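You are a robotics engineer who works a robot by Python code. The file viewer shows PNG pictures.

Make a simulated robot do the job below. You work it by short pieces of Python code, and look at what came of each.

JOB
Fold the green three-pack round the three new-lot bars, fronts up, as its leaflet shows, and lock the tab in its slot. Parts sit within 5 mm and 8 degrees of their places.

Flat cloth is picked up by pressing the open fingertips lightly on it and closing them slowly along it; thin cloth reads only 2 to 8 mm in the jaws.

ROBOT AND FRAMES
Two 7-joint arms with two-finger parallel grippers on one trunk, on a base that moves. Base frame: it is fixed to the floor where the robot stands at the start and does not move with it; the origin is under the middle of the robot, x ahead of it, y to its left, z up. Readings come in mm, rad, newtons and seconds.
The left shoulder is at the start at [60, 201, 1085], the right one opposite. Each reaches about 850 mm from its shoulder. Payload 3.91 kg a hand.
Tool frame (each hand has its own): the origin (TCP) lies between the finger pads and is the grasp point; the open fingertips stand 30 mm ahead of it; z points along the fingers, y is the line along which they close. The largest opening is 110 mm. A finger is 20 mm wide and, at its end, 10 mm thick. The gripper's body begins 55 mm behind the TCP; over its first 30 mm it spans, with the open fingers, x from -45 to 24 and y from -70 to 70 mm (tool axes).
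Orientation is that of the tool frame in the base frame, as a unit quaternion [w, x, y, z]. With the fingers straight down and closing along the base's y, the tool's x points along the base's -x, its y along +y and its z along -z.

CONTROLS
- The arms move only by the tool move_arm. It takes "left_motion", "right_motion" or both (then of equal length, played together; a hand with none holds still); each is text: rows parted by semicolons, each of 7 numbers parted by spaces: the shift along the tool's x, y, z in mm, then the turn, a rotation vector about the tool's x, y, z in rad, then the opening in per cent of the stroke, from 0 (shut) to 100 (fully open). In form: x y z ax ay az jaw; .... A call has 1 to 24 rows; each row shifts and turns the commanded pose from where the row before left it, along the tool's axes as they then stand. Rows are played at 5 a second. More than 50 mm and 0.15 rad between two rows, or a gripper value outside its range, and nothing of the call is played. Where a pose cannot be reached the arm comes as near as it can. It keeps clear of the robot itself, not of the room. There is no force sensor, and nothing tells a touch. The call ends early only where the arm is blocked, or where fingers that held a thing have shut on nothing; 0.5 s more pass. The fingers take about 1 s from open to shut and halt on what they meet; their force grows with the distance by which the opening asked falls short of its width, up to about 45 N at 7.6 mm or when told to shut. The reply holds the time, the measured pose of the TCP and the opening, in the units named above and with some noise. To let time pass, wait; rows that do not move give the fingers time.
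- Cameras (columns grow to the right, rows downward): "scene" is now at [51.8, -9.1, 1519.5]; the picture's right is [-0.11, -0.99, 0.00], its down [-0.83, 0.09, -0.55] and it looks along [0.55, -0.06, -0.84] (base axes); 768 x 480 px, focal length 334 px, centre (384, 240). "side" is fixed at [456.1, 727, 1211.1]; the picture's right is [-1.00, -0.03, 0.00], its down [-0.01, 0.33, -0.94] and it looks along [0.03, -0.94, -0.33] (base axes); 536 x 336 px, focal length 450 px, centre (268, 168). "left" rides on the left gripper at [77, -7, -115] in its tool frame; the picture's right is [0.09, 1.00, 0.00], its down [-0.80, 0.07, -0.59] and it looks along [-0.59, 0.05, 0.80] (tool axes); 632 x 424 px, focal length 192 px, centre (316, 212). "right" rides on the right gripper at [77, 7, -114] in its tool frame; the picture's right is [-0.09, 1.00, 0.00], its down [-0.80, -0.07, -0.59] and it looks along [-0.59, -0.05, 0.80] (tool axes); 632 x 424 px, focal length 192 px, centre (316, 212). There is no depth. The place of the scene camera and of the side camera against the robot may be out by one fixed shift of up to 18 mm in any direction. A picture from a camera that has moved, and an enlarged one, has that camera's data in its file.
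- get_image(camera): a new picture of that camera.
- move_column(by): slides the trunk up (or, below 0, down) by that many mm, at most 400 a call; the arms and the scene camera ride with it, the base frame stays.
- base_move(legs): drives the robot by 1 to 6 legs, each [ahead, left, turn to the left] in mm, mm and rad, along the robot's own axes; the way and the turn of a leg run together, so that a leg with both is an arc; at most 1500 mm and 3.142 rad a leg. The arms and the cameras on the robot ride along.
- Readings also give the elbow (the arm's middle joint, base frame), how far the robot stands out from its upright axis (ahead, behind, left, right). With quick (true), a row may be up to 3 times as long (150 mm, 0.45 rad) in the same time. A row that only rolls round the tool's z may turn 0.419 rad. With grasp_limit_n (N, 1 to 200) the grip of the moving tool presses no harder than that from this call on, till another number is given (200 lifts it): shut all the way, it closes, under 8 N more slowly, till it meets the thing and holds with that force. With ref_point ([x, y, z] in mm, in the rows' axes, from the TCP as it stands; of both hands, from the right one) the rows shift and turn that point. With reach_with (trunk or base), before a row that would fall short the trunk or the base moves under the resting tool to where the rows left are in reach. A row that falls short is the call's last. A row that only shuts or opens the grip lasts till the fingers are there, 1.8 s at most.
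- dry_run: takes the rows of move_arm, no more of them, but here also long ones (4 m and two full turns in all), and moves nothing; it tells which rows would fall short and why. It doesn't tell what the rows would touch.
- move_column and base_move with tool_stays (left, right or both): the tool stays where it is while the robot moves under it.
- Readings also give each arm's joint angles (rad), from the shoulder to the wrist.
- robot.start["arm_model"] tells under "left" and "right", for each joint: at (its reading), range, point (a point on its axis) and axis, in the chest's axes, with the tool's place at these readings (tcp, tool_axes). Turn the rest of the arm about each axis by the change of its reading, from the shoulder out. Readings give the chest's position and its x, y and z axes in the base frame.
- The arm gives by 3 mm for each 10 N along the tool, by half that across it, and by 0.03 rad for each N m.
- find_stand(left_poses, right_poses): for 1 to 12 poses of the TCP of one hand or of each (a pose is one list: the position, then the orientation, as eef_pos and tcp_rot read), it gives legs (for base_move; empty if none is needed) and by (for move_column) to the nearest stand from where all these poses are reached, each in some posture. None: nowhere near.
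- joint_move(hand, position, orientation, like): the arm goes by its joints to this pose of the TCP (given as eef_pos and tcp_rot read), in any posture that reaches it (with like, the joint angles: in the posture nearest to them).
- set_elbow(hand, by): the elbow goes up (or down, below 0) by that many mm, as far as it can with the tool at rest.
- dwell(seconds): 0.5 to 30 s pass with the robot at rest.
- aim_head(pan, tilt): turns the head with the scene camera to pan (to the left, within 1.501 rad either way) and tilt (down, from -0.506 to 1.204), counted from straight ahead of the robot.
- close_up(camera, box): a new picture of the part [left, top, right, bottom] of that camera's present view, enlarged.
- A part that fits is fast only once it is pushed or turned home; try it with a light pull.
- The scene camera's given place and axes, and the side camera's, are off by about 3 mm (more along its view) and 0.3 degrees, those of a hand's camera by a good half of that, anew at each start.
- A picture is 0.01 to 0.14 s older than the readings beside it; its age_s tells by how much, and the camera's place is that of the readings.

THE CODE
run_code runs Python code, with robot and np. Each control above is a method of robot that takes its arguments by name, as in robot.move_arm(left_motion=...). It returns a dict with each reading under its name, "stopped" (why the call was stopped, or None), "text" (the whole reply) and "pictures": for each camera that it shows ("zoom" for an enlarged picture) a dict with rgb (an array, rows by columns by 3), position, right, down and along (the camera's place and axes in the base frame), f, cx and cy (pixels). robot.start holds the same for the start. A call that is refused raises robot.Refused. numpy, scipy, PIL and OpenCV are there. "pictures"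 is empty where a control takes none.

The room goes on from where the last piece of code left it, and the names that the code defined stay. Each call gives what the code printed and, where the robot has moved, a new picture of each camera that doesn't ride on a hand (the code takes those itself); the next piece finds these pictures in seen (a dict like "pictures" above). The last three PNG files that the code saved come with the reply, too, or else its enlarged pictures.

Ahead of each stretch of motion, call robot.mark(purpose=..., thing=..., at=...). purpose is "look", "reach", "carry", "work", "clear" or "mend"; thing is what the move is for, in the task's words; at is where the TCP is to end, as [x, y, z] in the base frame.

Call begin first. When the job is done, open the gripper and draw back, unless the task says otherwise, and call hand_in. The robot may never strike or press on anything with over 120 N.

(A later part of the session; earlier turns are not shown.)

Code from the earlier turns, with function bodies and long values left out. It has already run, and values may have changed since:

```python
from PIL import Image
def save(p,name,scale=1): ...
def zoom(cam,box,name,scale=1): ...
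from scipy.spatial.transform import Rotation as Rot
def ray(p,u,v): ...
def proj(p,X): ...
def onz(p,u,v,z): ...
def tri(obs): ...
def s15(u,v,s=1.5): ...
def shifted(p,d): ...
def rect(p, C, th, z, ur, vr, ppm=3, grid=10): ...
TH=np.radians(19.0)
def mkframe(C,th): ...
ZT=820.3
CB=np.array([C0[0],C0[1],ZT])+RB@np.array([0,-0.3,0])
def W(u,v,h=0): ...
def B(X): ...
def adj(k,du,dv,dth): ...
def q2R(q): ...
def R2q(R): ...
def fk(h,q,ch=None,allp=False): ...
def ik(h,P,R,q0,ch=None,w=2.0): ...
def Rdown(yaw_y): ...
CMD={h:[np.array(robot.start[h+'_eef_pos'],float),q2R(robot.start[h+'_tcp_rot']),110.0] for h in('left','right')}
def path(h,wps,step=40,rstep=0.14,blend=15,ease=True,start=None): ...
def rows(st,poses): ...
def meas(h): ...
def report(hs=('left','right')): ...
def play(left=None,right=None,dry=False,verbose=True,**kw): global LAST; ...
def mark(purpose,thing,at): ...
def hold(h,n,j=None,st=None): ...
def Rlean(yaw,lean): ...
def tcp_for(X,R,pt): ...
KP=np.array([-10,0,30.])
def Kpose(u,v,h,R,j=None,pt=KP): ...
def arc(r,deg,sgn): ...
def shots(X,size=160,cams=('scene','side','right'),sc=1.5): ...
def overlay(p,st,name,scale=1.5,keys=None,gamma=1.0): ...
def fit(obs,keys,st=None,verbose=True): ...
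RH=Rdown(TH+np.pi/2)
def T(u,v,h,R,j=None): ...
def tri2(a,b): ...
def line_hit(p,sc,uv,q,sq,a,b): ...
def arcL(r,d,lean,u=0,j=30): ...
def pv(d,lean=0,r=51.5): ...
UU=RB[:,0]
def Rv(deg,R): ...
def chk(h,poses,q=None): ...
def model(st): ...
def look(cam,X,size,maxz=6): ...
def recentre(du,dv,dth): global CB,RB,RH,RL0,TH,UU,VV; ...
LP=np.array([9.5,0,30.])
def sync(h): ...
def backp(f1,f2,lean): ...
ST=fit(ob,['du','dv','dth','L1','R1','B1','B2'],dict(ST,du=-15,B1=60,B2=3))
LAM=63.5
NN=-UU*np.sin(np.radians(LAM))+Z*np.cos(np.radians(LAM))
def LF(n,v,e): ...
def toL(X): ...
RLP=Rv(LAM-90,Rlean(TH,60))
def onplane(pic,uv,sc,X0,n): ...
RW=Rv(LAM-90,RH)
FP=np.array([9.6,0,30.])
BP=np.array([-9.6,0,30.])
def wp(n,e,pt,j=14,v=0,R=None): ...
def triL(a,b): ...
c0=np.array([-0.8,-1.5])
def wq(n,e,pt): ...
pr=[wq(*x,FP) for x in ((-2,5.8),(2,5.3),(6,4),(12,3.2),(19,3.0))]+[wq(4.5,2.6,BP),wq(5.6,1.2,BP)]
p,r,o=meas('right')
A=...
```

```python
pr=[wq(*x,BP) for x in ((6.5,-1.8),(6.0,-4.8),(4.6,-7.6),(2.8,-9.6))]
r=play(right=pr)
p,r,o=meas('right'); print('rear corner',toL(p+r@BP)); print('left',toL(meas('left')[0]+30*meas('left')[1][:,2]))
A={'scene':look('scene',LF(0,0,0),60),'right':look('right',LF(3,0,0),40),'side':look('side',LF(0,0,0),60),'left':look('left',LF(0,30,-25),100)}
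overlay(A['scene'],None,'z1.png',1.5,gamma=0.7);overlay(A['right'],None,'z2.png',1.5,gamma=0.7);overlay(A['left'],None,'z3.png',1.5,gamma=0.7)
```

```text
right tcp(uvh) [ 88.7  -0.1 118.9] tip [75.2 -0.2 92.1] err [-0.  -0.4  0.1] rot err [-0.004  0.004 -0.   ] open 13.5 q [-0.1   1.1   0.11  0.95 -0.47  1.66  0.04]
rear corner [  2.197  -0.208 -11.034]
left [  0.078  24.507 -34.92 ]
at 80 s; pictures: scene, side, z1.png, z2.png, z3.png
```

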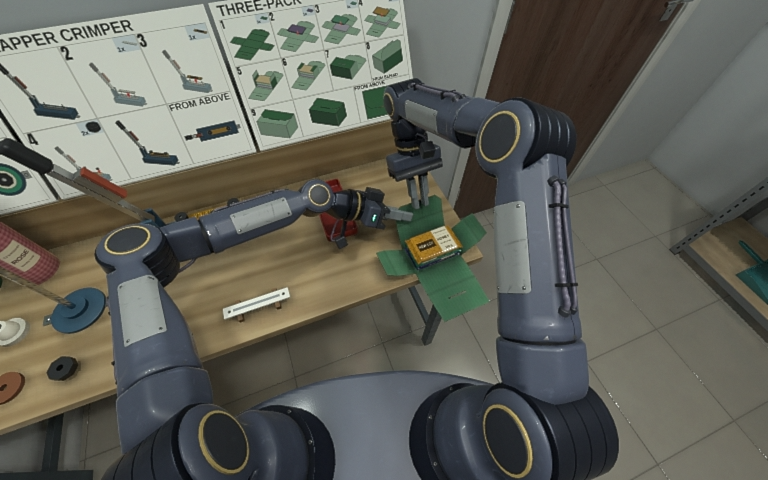

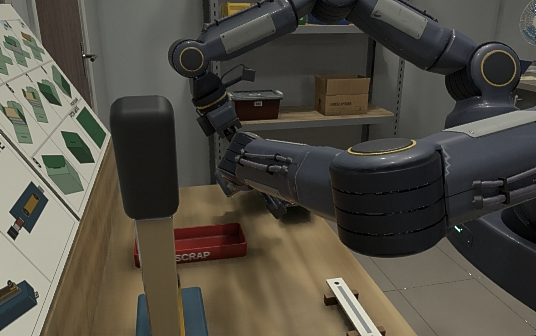

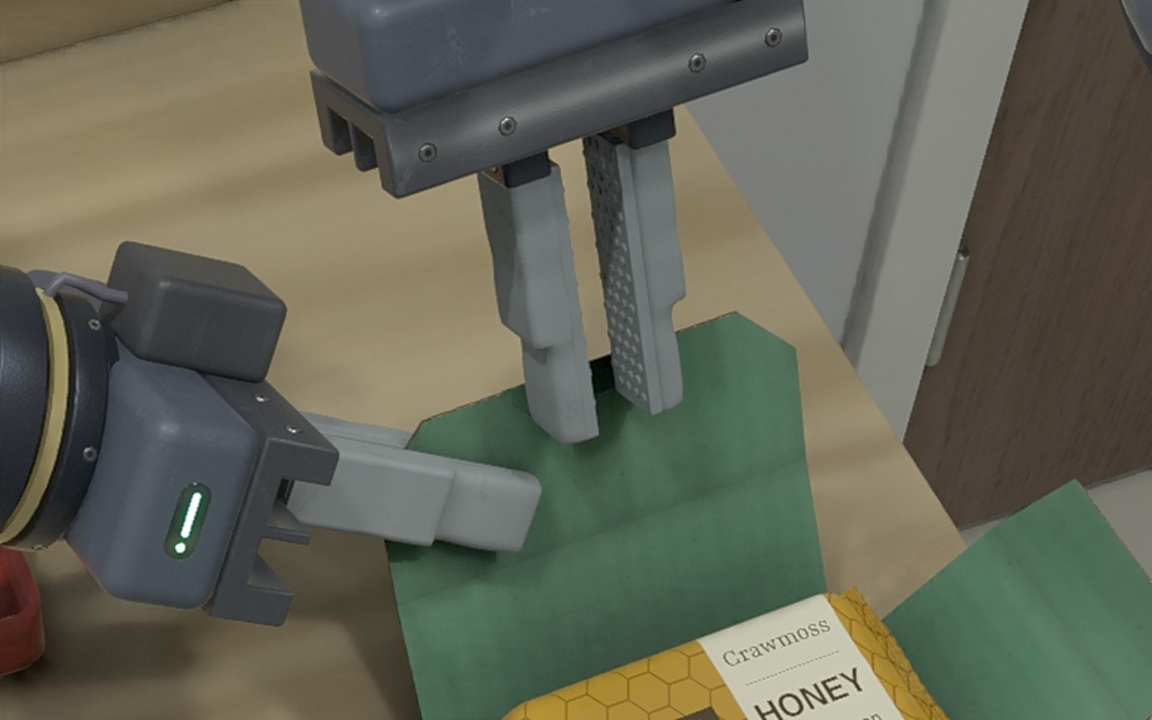

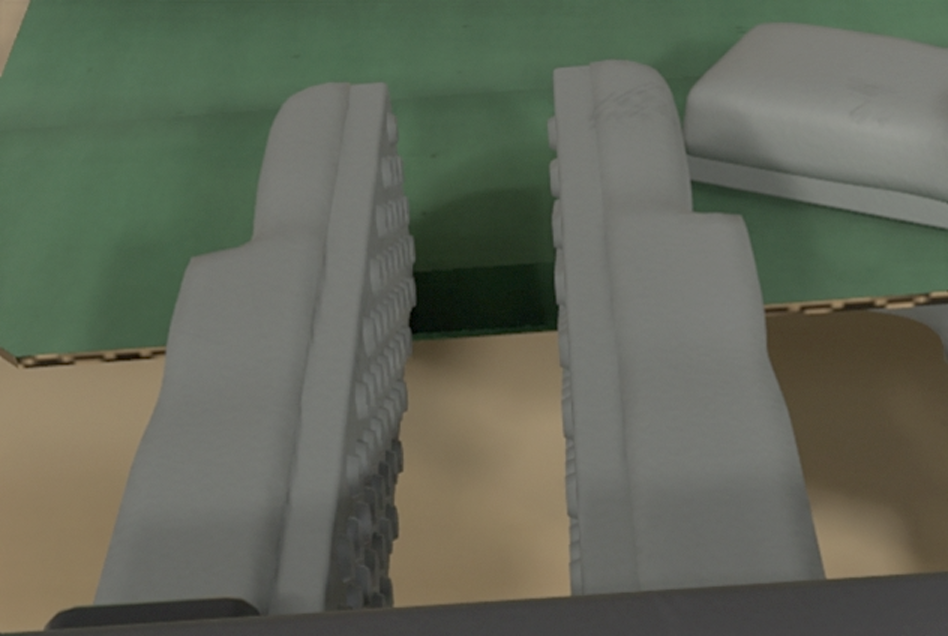

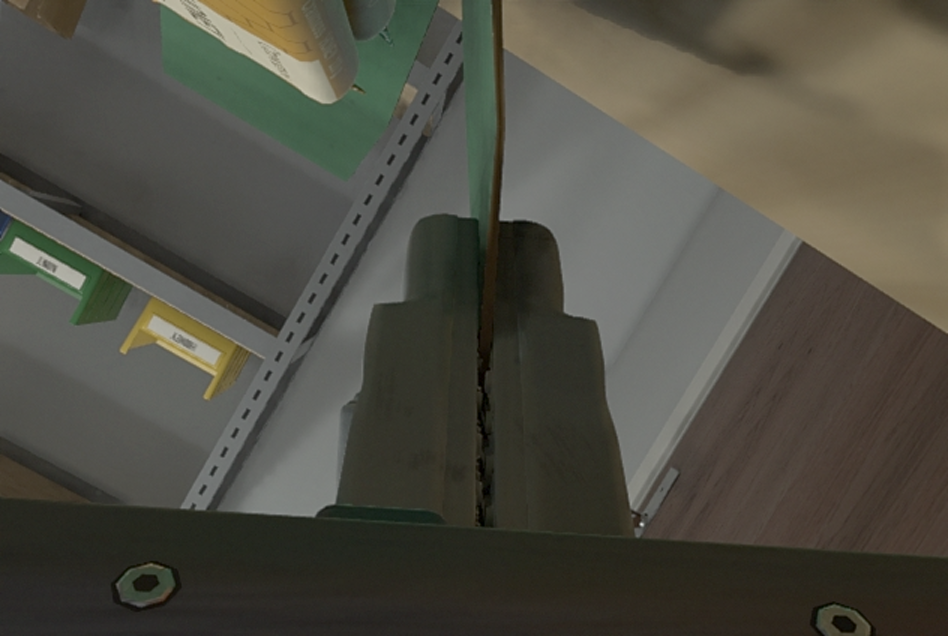

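```python
def Ru(deg,R): return Rot.from_rotvec(np.radians(deg)*UU).as_matrix()@R   # top of the hand toward the right
def rp(u,v,h,lean,j=74):
    R=Ru(lean,RH); return (tcp_for(W(u,v,h),R,[0,-j/2,30]),R,j)
mark('reach','right side wall of the three-pack',rp(18,-127,44,15)[0])
pr=path('right',[tuple(wq(22,-6,BP)),T(30,-40,100,Ru(6,Rv(-12,RH)),74),rp(18,-131,74,14),rp(18,-128,44,15)],step=28,blend=5)
for x in pr[1:]: x[2]=74
play(right=pr)
A={'scene':look('scene',LF(0,0,0),60),'right':look('right',LF(3,0,0),50),'right2':look('right',W(0,-70,40),200),'scene2':look('scene',W(0,0,30),300)}
ST['B3']=85
overlay(A['scene'],None,'z1.png',1.5,gamma=0.7);overlay(A['right2'],ST,'z2.png',1.5,gamma=0.7);overlay(A['scene2'],ST,'z3.png',1.5,gamma=0.7)
```

```text
right tcp(uvh) [  16.5 -100.2   83.9] tip [ 16.6 -92.5  54.9] err [-1.5 -0.2  1.3] rot err [-0.002 -0.003  0.003] open 74.6 q [ 0.39  0.76  0.26  1.49 -0.34  1.   -0.29]
at 82 s; pictures: scene, side, z1.png, z2.png, z3.png
```

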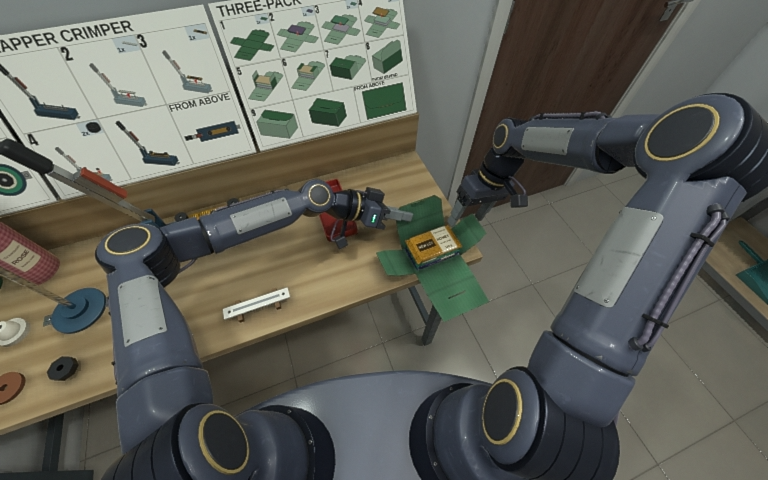

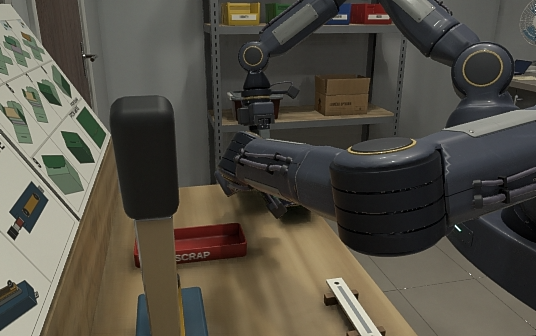

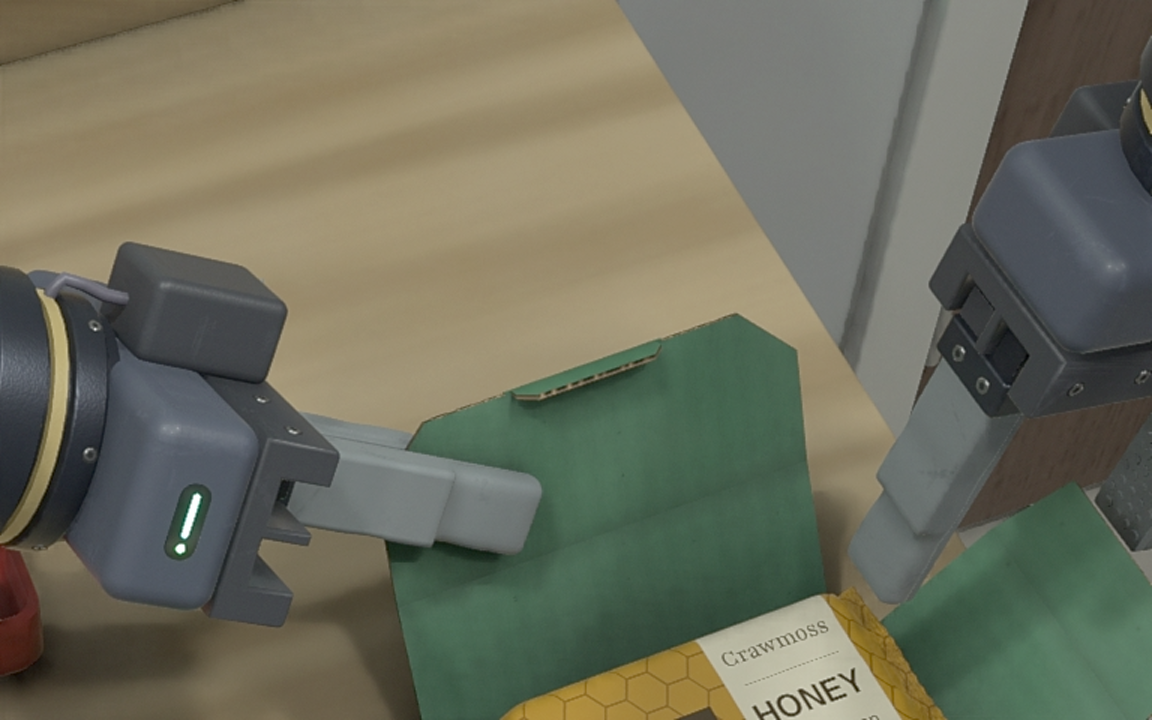

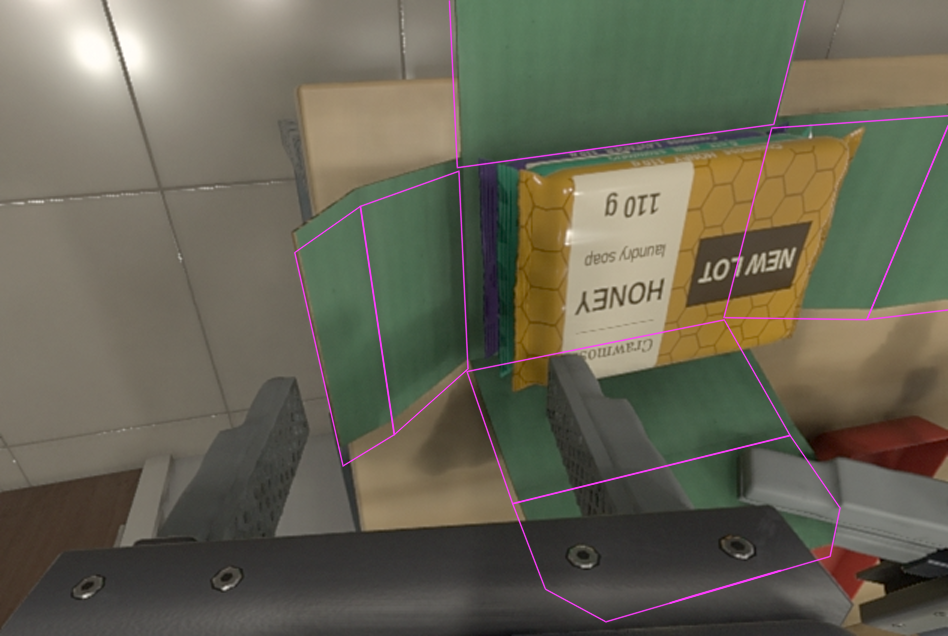

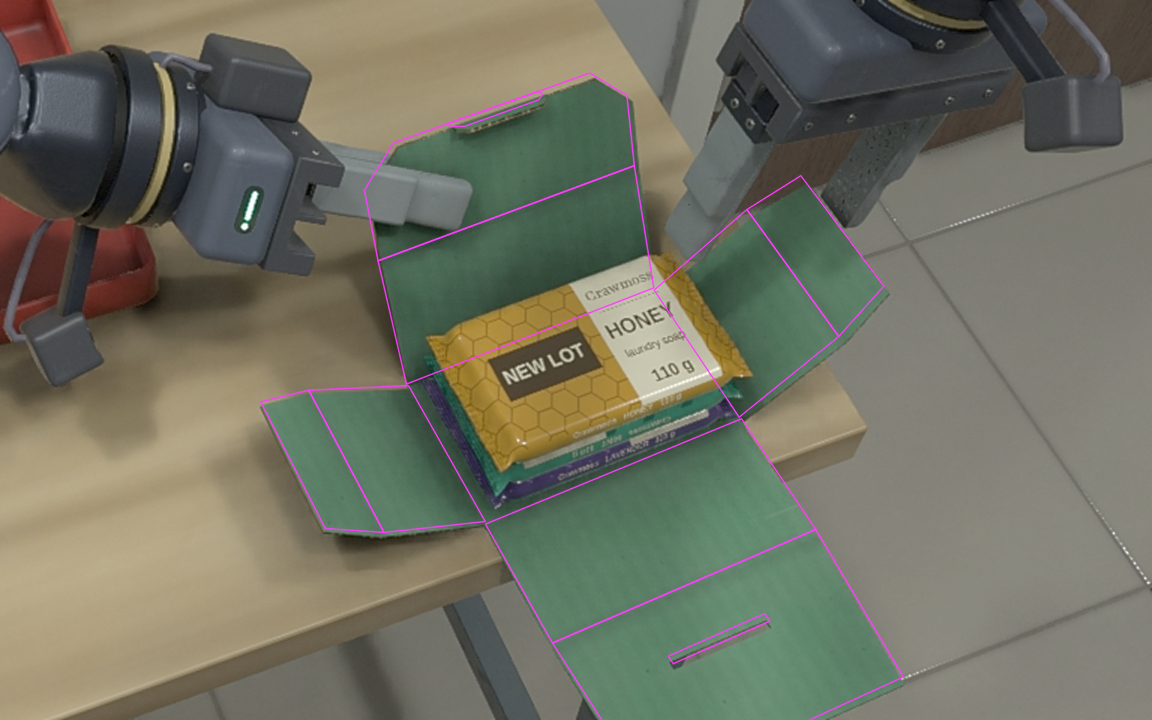

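```python
mark('work','right side wall of the three-pack',rp(15,-62,45,0)[0])
pr=path('right',[rp(17,-119,45,15),rp(16,-105,53,11),rp(15,-87,57,6),rp(15,-68,57,1),rp(15,-62,54,0)],step=15,blend=3,ease=False)
pr+=path('right',[rp(15,-62,45.2,0)],step=5,start=pr[-1])
play(right=pr)
ST.update(R1=90,du=-2)
A={'right':look('right',W(0,0,40),200),'scene':look('scene',W(0,0,30),300)}
overlay(A['right'],ST,'z1.png',1.5,gamma=0.7);overlay(A['scene'],ST,'z2.png',1.5,gamma=0.7)
Image.fromarray(np.vstack([np.hstack([rect(A['scene'],CB,TH,ZT+hh,(-50,50),(-80,80),4,10) for hh in h2]) for h2 in((1.4,9.5),(25.5,41.5))])).save('z3.png')
```

```text
right tcp(uvh) [ 15.9 -26.4  79. ] tip [ 15.9 -26.4  49. ] err [ 0.9 -1.4  3.8] rot err [ 0.002 -0.     0.   ] open 74.3 q [ 0.04  0.72  0.09  1.72 -0.58  0.8   0.14]
at 84 s; pictures: scene, side, z1.png, z2.png, z3.png
```

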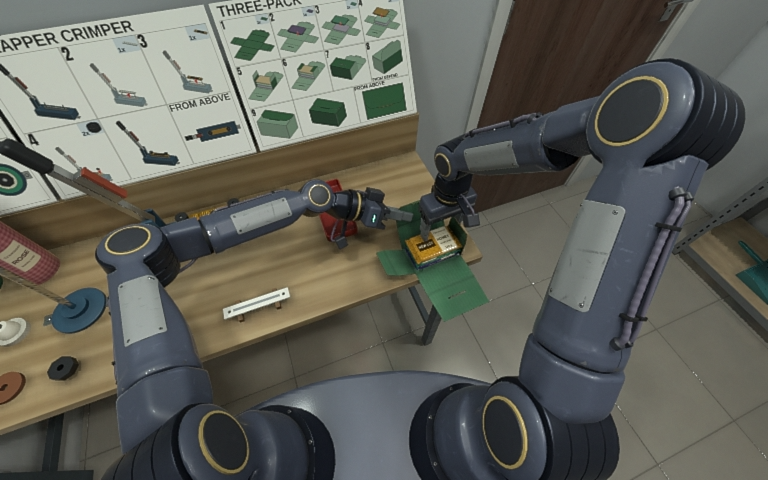

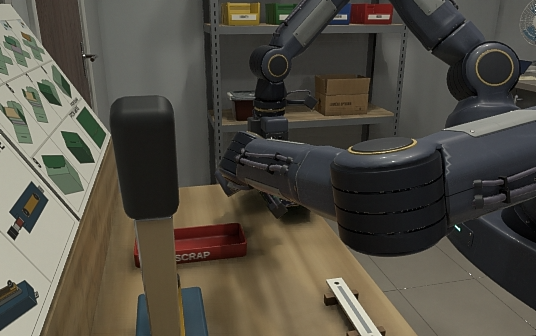

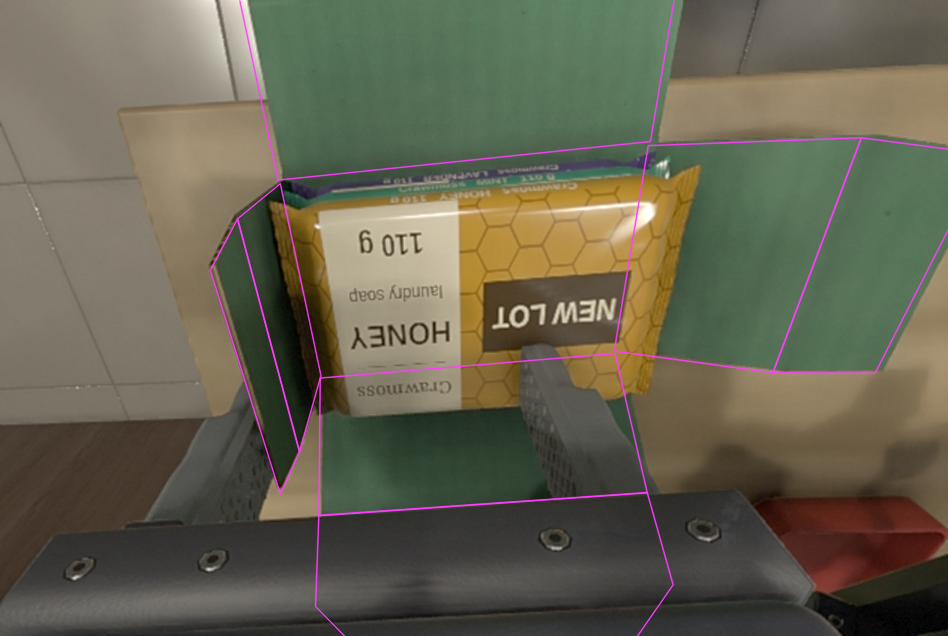

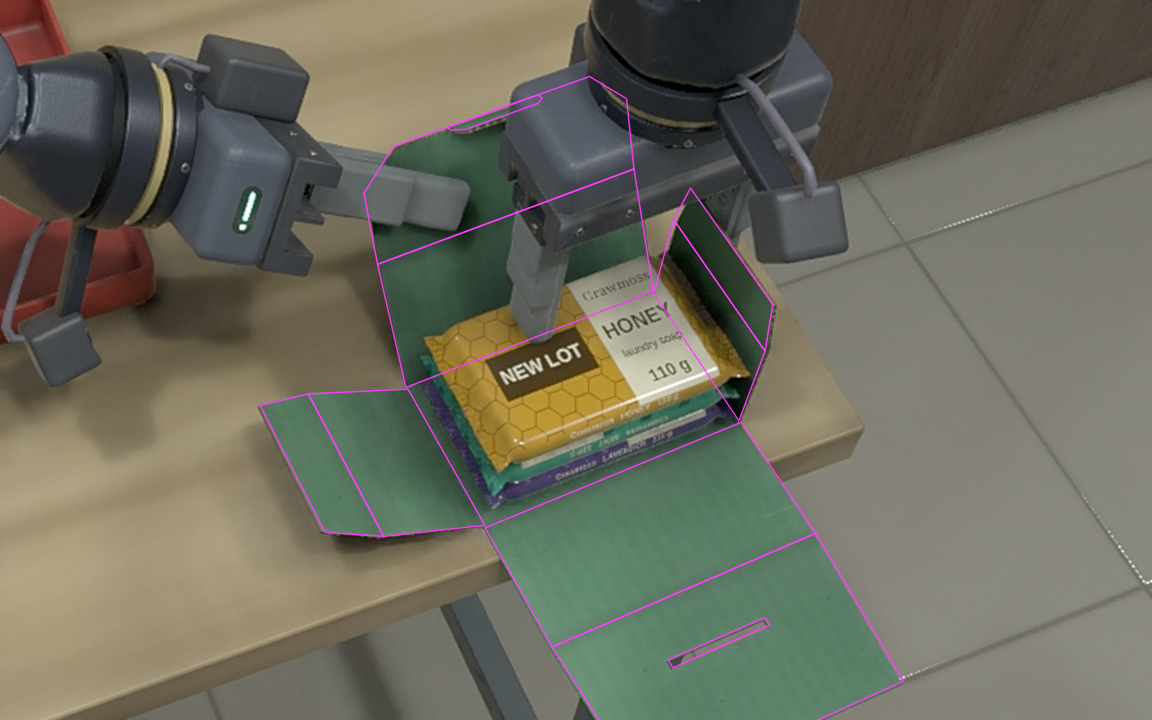

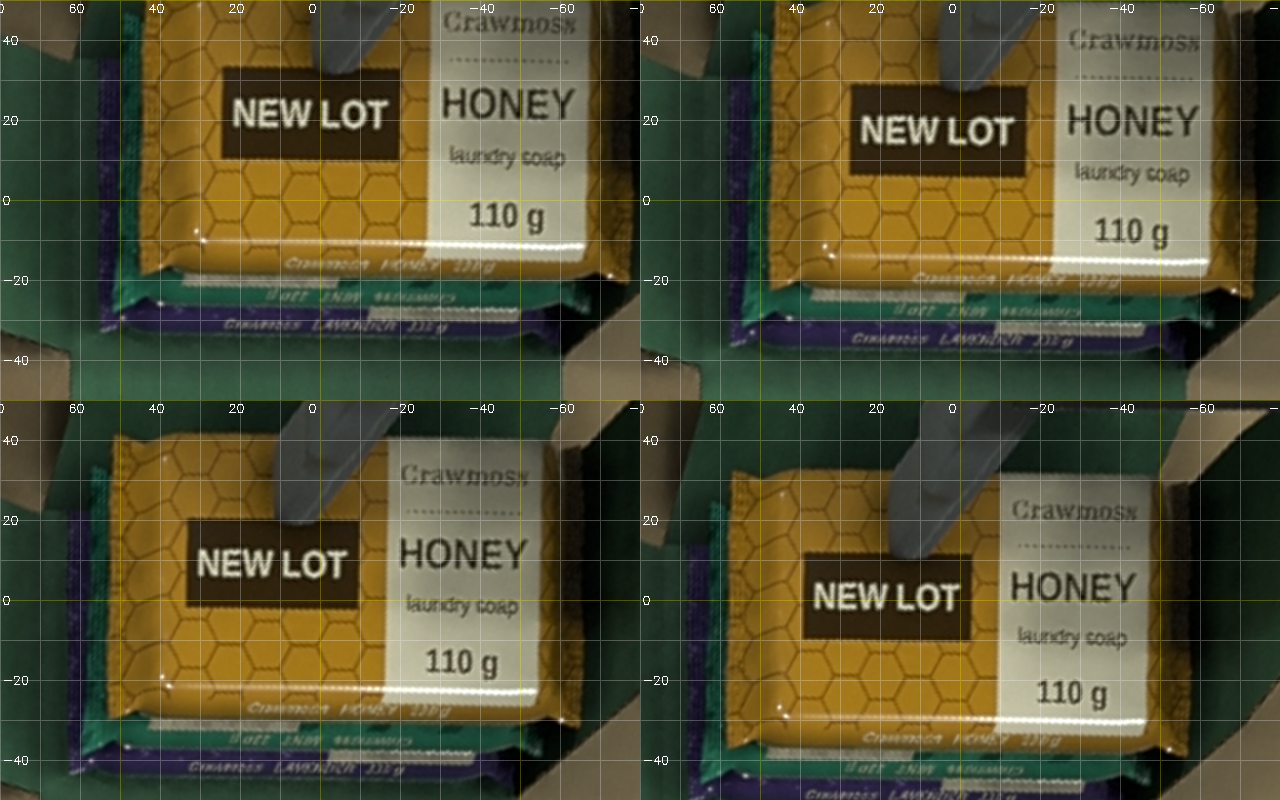

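```python
recentre(-2,0.9,0)
mark('clear','lid of the three-pack',CMD['left'][0]-58*RLP[:,2])
play(left=hold('left',1,24),grasp_limit_n=200)
RL45=Rlean(TH,45)
mark('work','left side wall of the three-pack',Kpose(-8,48,72,RL45)[0])
pl=path('left',[(CMD['left'][0]-58*RLP[:,2]-6*NN,RLP,24),Kpose(20,140,72,Rv(-6,Rlean(TH,48)),24),Kpose(-8,146,32,RL45,24)],step=28,blend=6,ease=False)
pl+=path('left',[Kpose(-8,126,28,RL45,24)]+[Kpose(-8,*arc(r_,d,1),RL45,24) for r_,d in((72,32),(72,45),(72,60),(73,75),(73,90))]+[Kpose(-8,49,72,RL45,24)],step=14,blend=2,start=pl[-1])
play(left=pl)
ST.update(L1=95,L2=20,B1=35,B2=3)
A={'right':look('right',W(0,40,55),120),'scene':look('scene',W(20,20,40),200),'left':look('left',W(30,40,50),240),'side':look('side',W(60,20,50),140)}
overlay(A['right'],ST,'z1.png',1.5,gamma=0.6,keys=('L1','L2'));overlay(A['scene'],ST,'z2.png',1.5,gamma=0.7,keys=('L1','L2','B1','B2','B3'));overlay(A['side'],ST,'z3.png',2,gamma=0.7,keys=('L1','L2'))
```

```text
left tcp(uvh) [83.  49.6 80.3] tip [76.2 23.5 67. ] err [0.4 1.5 2.1] rot err [-0.005 -0.002 -0.004] open 23.4 q [ 0.46  1.52  1.08  1.49 -0.74  0.5  -0.56]
left tcp(uvh) [-6.9 77.5 89.4] tip [-6.9 56.1 68.3] err [1.1 0.2 3.3] rot err [-0.005  0.001 -0.001] open 23.4 q [-0.17  0.92  0.32  1.95 -0.79 -0.08 -0.19]
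at 89 s; pictures: scene, side, z1.png, z2.png, z3.png
```

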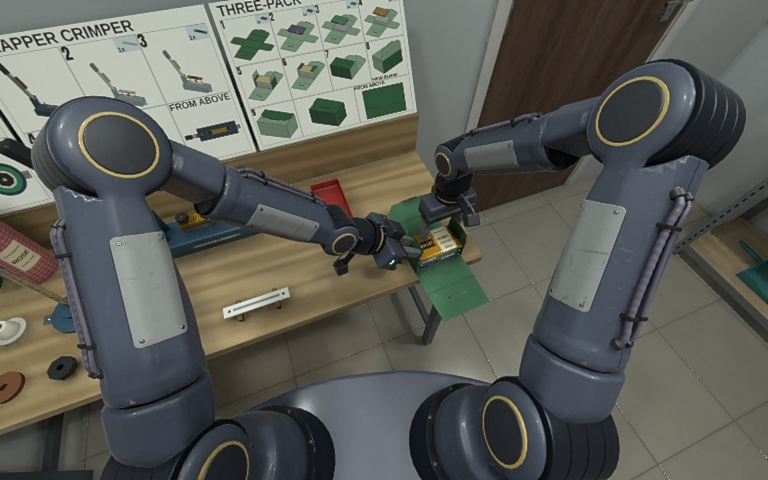

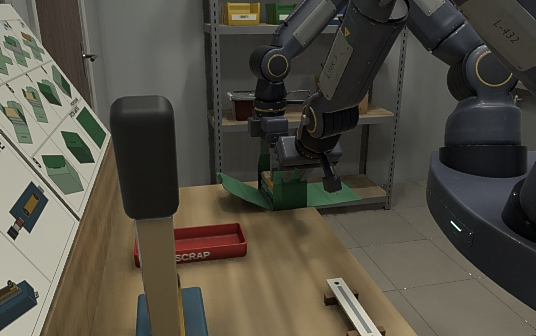

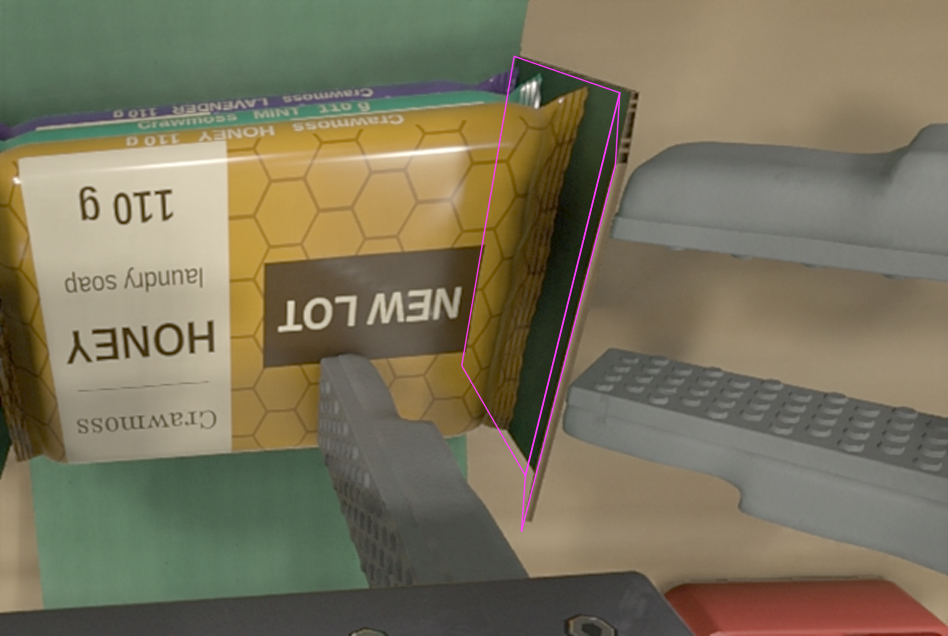

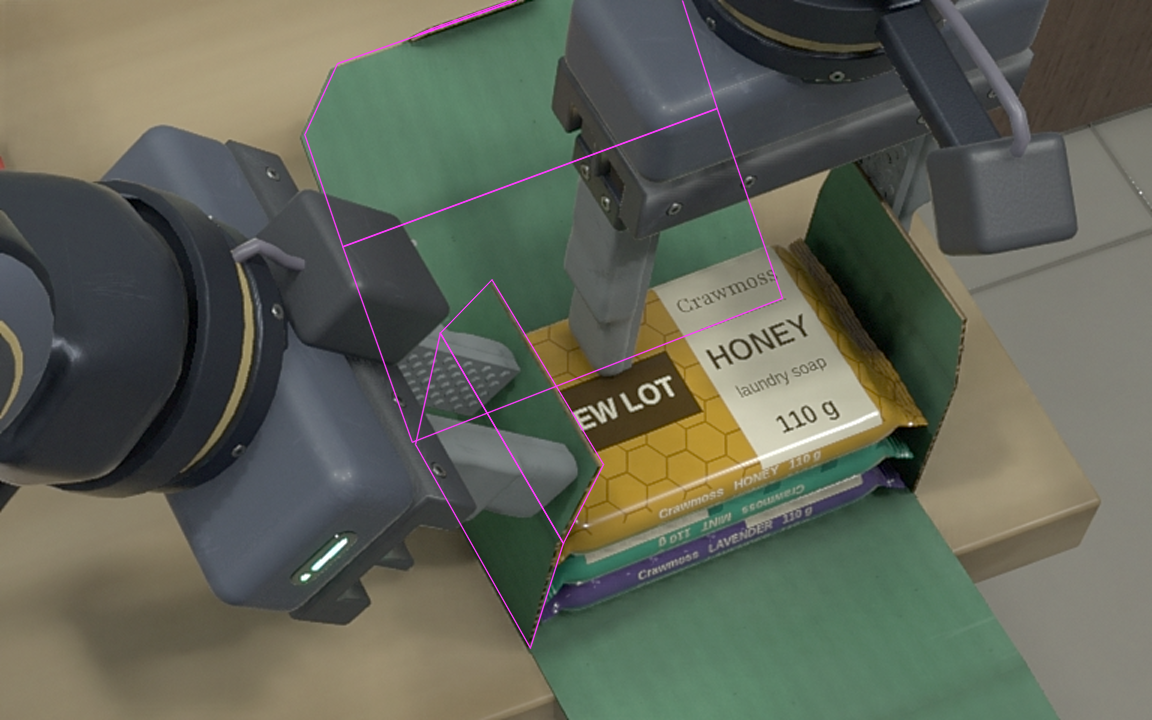

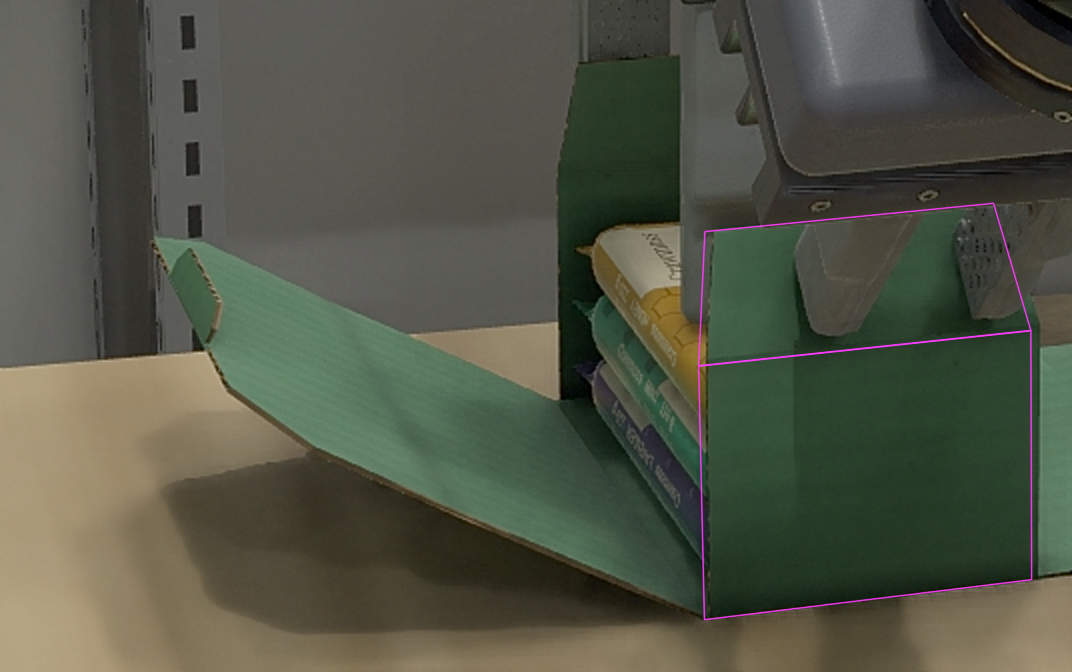

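```python
mark('work','top flap of the left side wall',Kpose(-9,45.5,47,RL45,24,LP)[0])
RL52=Rlean(TH,52)
pl=path('left',[Kpose(-9,54,61,Rlean(TH,47),24,LP),Kpose(-9,49,62.5,Rlean(TH,49),24,LP),Kpose(-9,45,58.5,RL52,24,LP),Kpose(-9,44.5,53,RL52,24,LP),Kpose(-9,45.5,47,RL52,24,LP)],step=7,blend=1.5)
play(left=pl)
p,r,o=meas('left'); print(B(p+r@LP))
ST.update(L1=92,L2=98)
A={'right':look('right',W(0,30,55),140),'scene':look('scene',W(20,20,40),200),'left':look('left',W(30,40,50),240),'side':look('side',W(60,20,50),140)}
overlay(A['right'],ST,'z1.png',1.5,gamma=0.6,keys=('L1','L2'));overlay(A['scene'],ST,'z2.png',1.5,gamma=0.7,keys=('L1','L2'));overlay(A['side'],None,'z3.png',2,gamma=0.7)
```

```text
left tcp(uvh) [-9.  64.  75.9] tip [-9.1 40.3 57.5] err [-0.   0.7  2.9] rot err [-0.003  0.002 -0.002] open 23.4 q [-0.16  1.    0.29  1.94 -0.79 -0.26 -0.23]
[-9.111 46.102 50.005]
at 90 s; pictures: scene, side, z1.png, z2.png, z3.png
```

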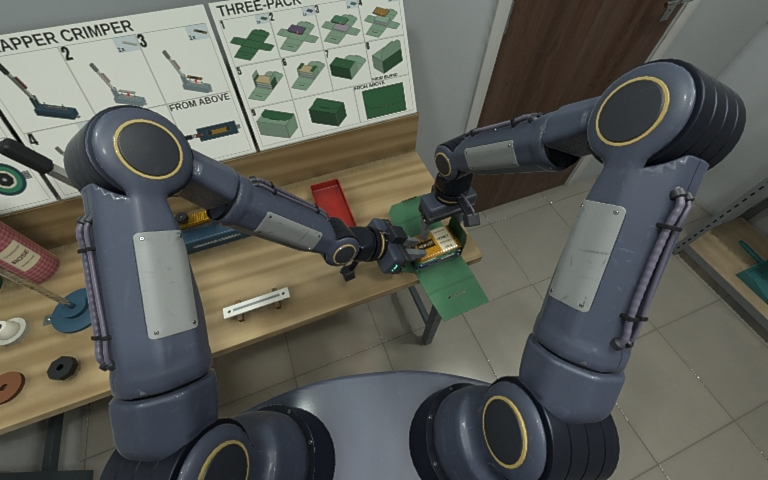

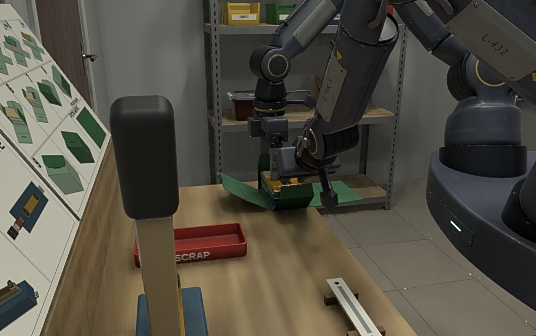

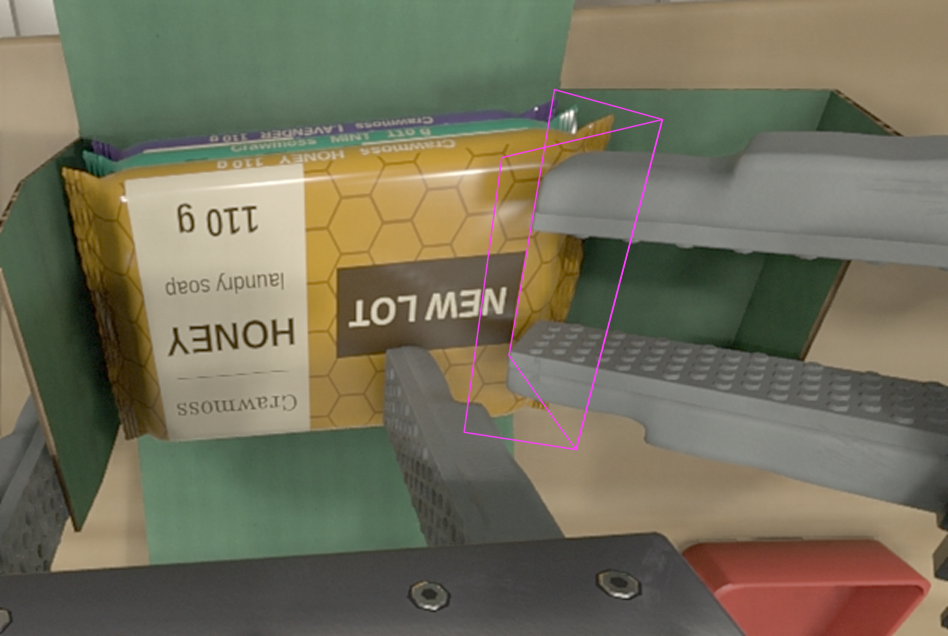

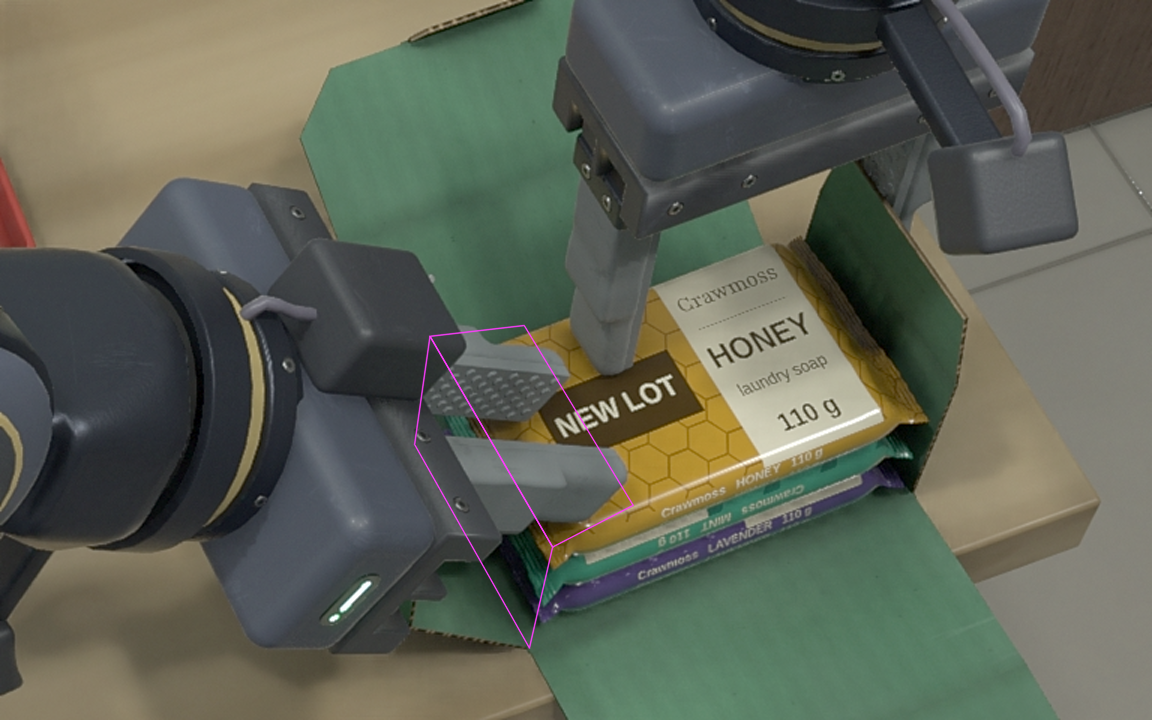

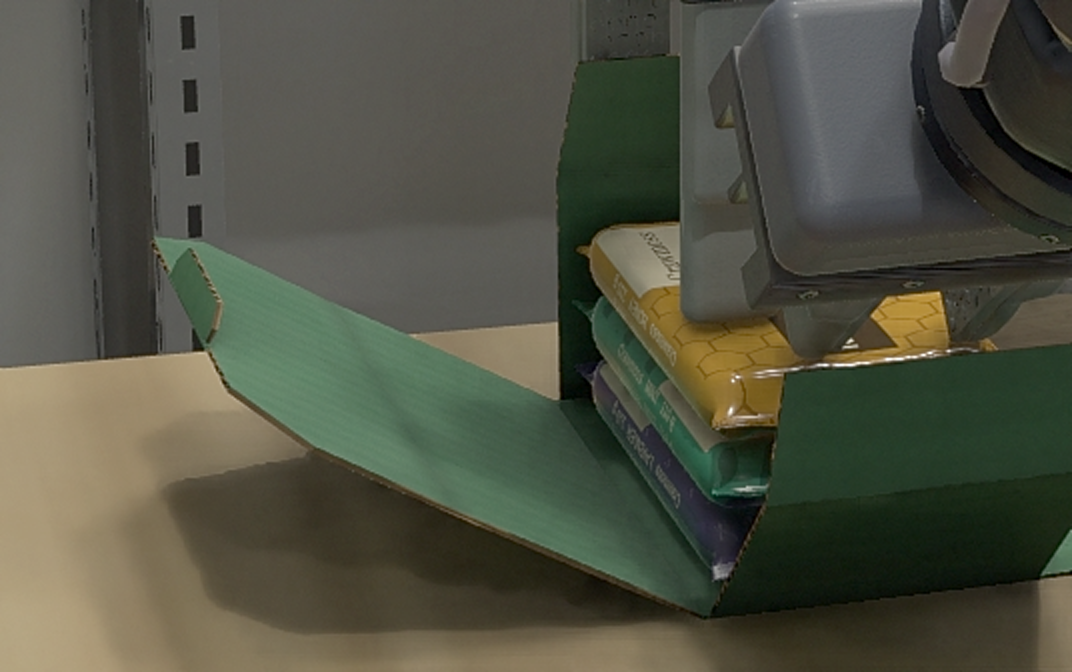

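```python
ob=[(A['right'],1.5,'L1f',(836,90)),(A['side'],2,'L2b',(786,372)),(A['side'],2,'L1b',(765,503)),(A['scene'],1.5,'L1f',(412,628)),(A['side'],2,'L0b',(709,615)),(A['scene'],1.5,'L0f',(530,648)),(A['right'],1.5,'L0f',(560,88))]
ST=fit(ob,['du','dv','L1','L2'],dict(ST,L1=45,L2=45))
N=model(ST)[1]; print(B(N['L2b']),B(N['L1b']))
ST=fit([(A['side'],2,'B2r',(154,239)),(A['side'],2,'B2l',(228,388)),(A['side'],2,'B4l',(311,448)),(A['side'],2,'B3r',(191,249)),(A['side'],2,'B3l',(221,302)),(A['scene'],1.5,'B2l',(330,68)),(A['scene'],1.5,'B4l',(301,136))],['B1','B2','B3'])
overlay(A['left'],ST,'z1.png',1.5,gamma=0.7,keys=('L1','L2'))
overlay(look('right',W(0,70,55),110),ST,'z2.png',2,gamma=0.7,keys=('L1','L2'))
```

```text
{'du': np.float64(-0.4), 'dv': np.float64(1.4), 'L1': np.float64(48.6), 'L2': np.float64(43.3)} res mm [-1.2 -0.7 -0.3  0.2 -0.6  0.6  0.5  0.2 -0.2  1.5 -1.2  0.8  0.1 -0.2]
[31.121 97.82  69.283] [35.821 98.731 41.998]
{'B1': np.float64(31.5), 'B2': np.float64(-0.8), 'B3': np.float64(83.1)} res mm [-0.1  0.1  0.8  0.   1.2 -0.   0.1 -0.3  0.  -0.  -1.7  0.8 -2.2  1.2]
at 90 s; pictures: z1.png, z2.png
```

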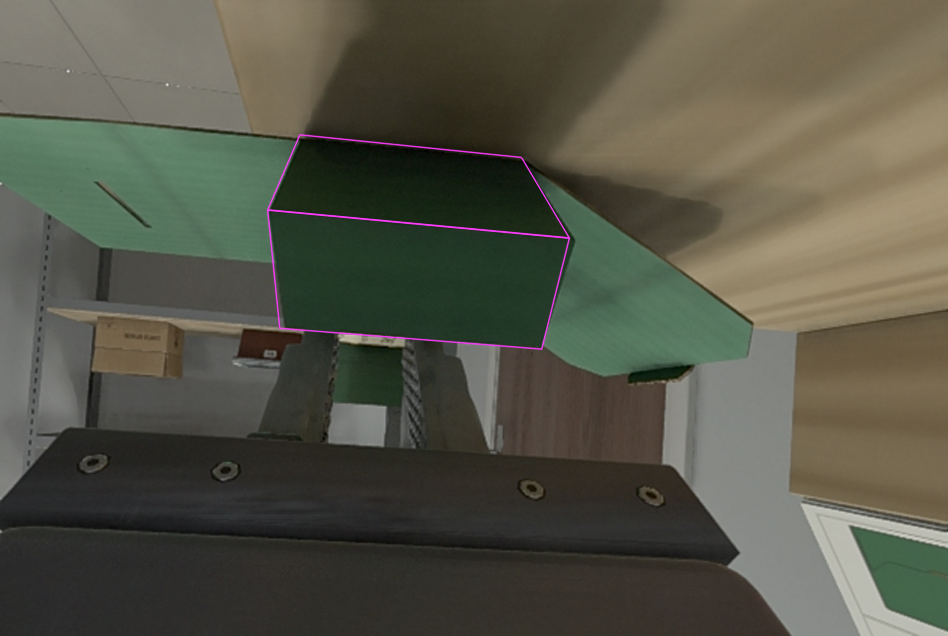

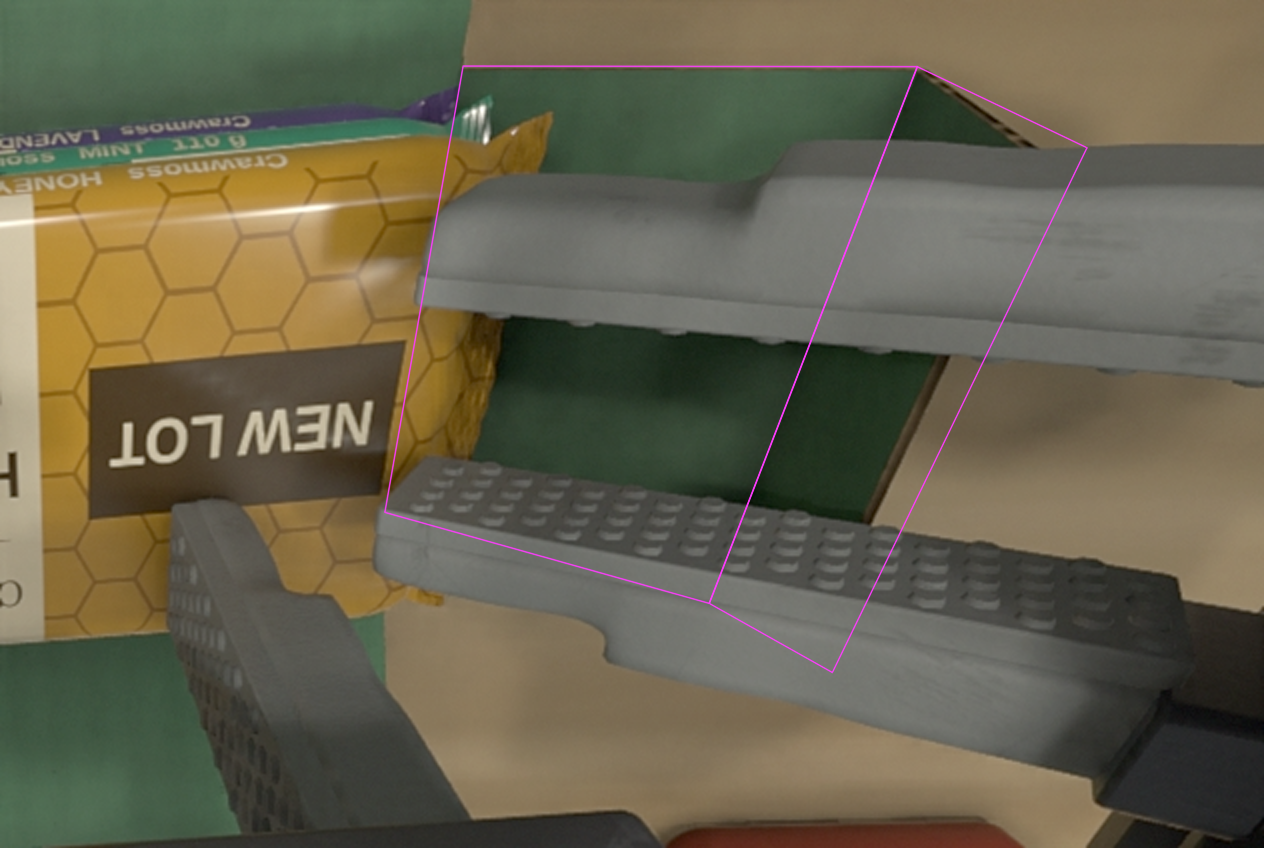

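```python
recentre(-0.2,1.0,0)
mark('mend','left side wall of the three-pack',Kpose(12,59.5,40,RL45)[0])
pl=path('left',[Kpose(-6,66,72,RL52,24,LP),Kpose(2,106,78,Rlean(TH,48),24,LP),Kpose(10,112,66,RL45,24),Kpose(12,110,34,RL45,24)],step=22,blend=4,ease=False)
pl+=path('left',[Kpose(12,92,29,RL45,24),Kpose(12,76,37,RL45,24),Kpose(12,59.5,40,RL45,24)],step=13,blend=2,start=pl[-1])
play(left=pl)
p,r,o=meas('left'); print(B(p+r@KP))
ST.update(L1=93,L2=50)
A={'right':look('right',W(0,0,55),170),'scene':look('scene',W(20,20,40),200),'side':look('side',W(20,20,50),140)}
overlay(A['right'],ST,'z1.png',1.5,gamma=0.6,keys=('L1','L2','R1','R2'));overlay(A['scene'],ST,'z2.png',1.5,gamma=0.7,keys=('L1','L2','R1','R2','F1'));overlay(A['side'],ST,'z3.png',2,gamma=0.7,keys=('L1','L2'))
```

```text
left tcp(uvh) [11.7 87.9 57. ] tip [11.6 66.6 35.8] err [-0.3  0.1  2.9] rot err [-0.002  0.004 -0.001] open 23.4 q [-0.08  1.    0.32  1.91 -0.86 -0.1  -0.21]
[11.67  59.554 42.904]
at 93 s; pictures: scene, side, z1.png, z2.png, z3.png
```

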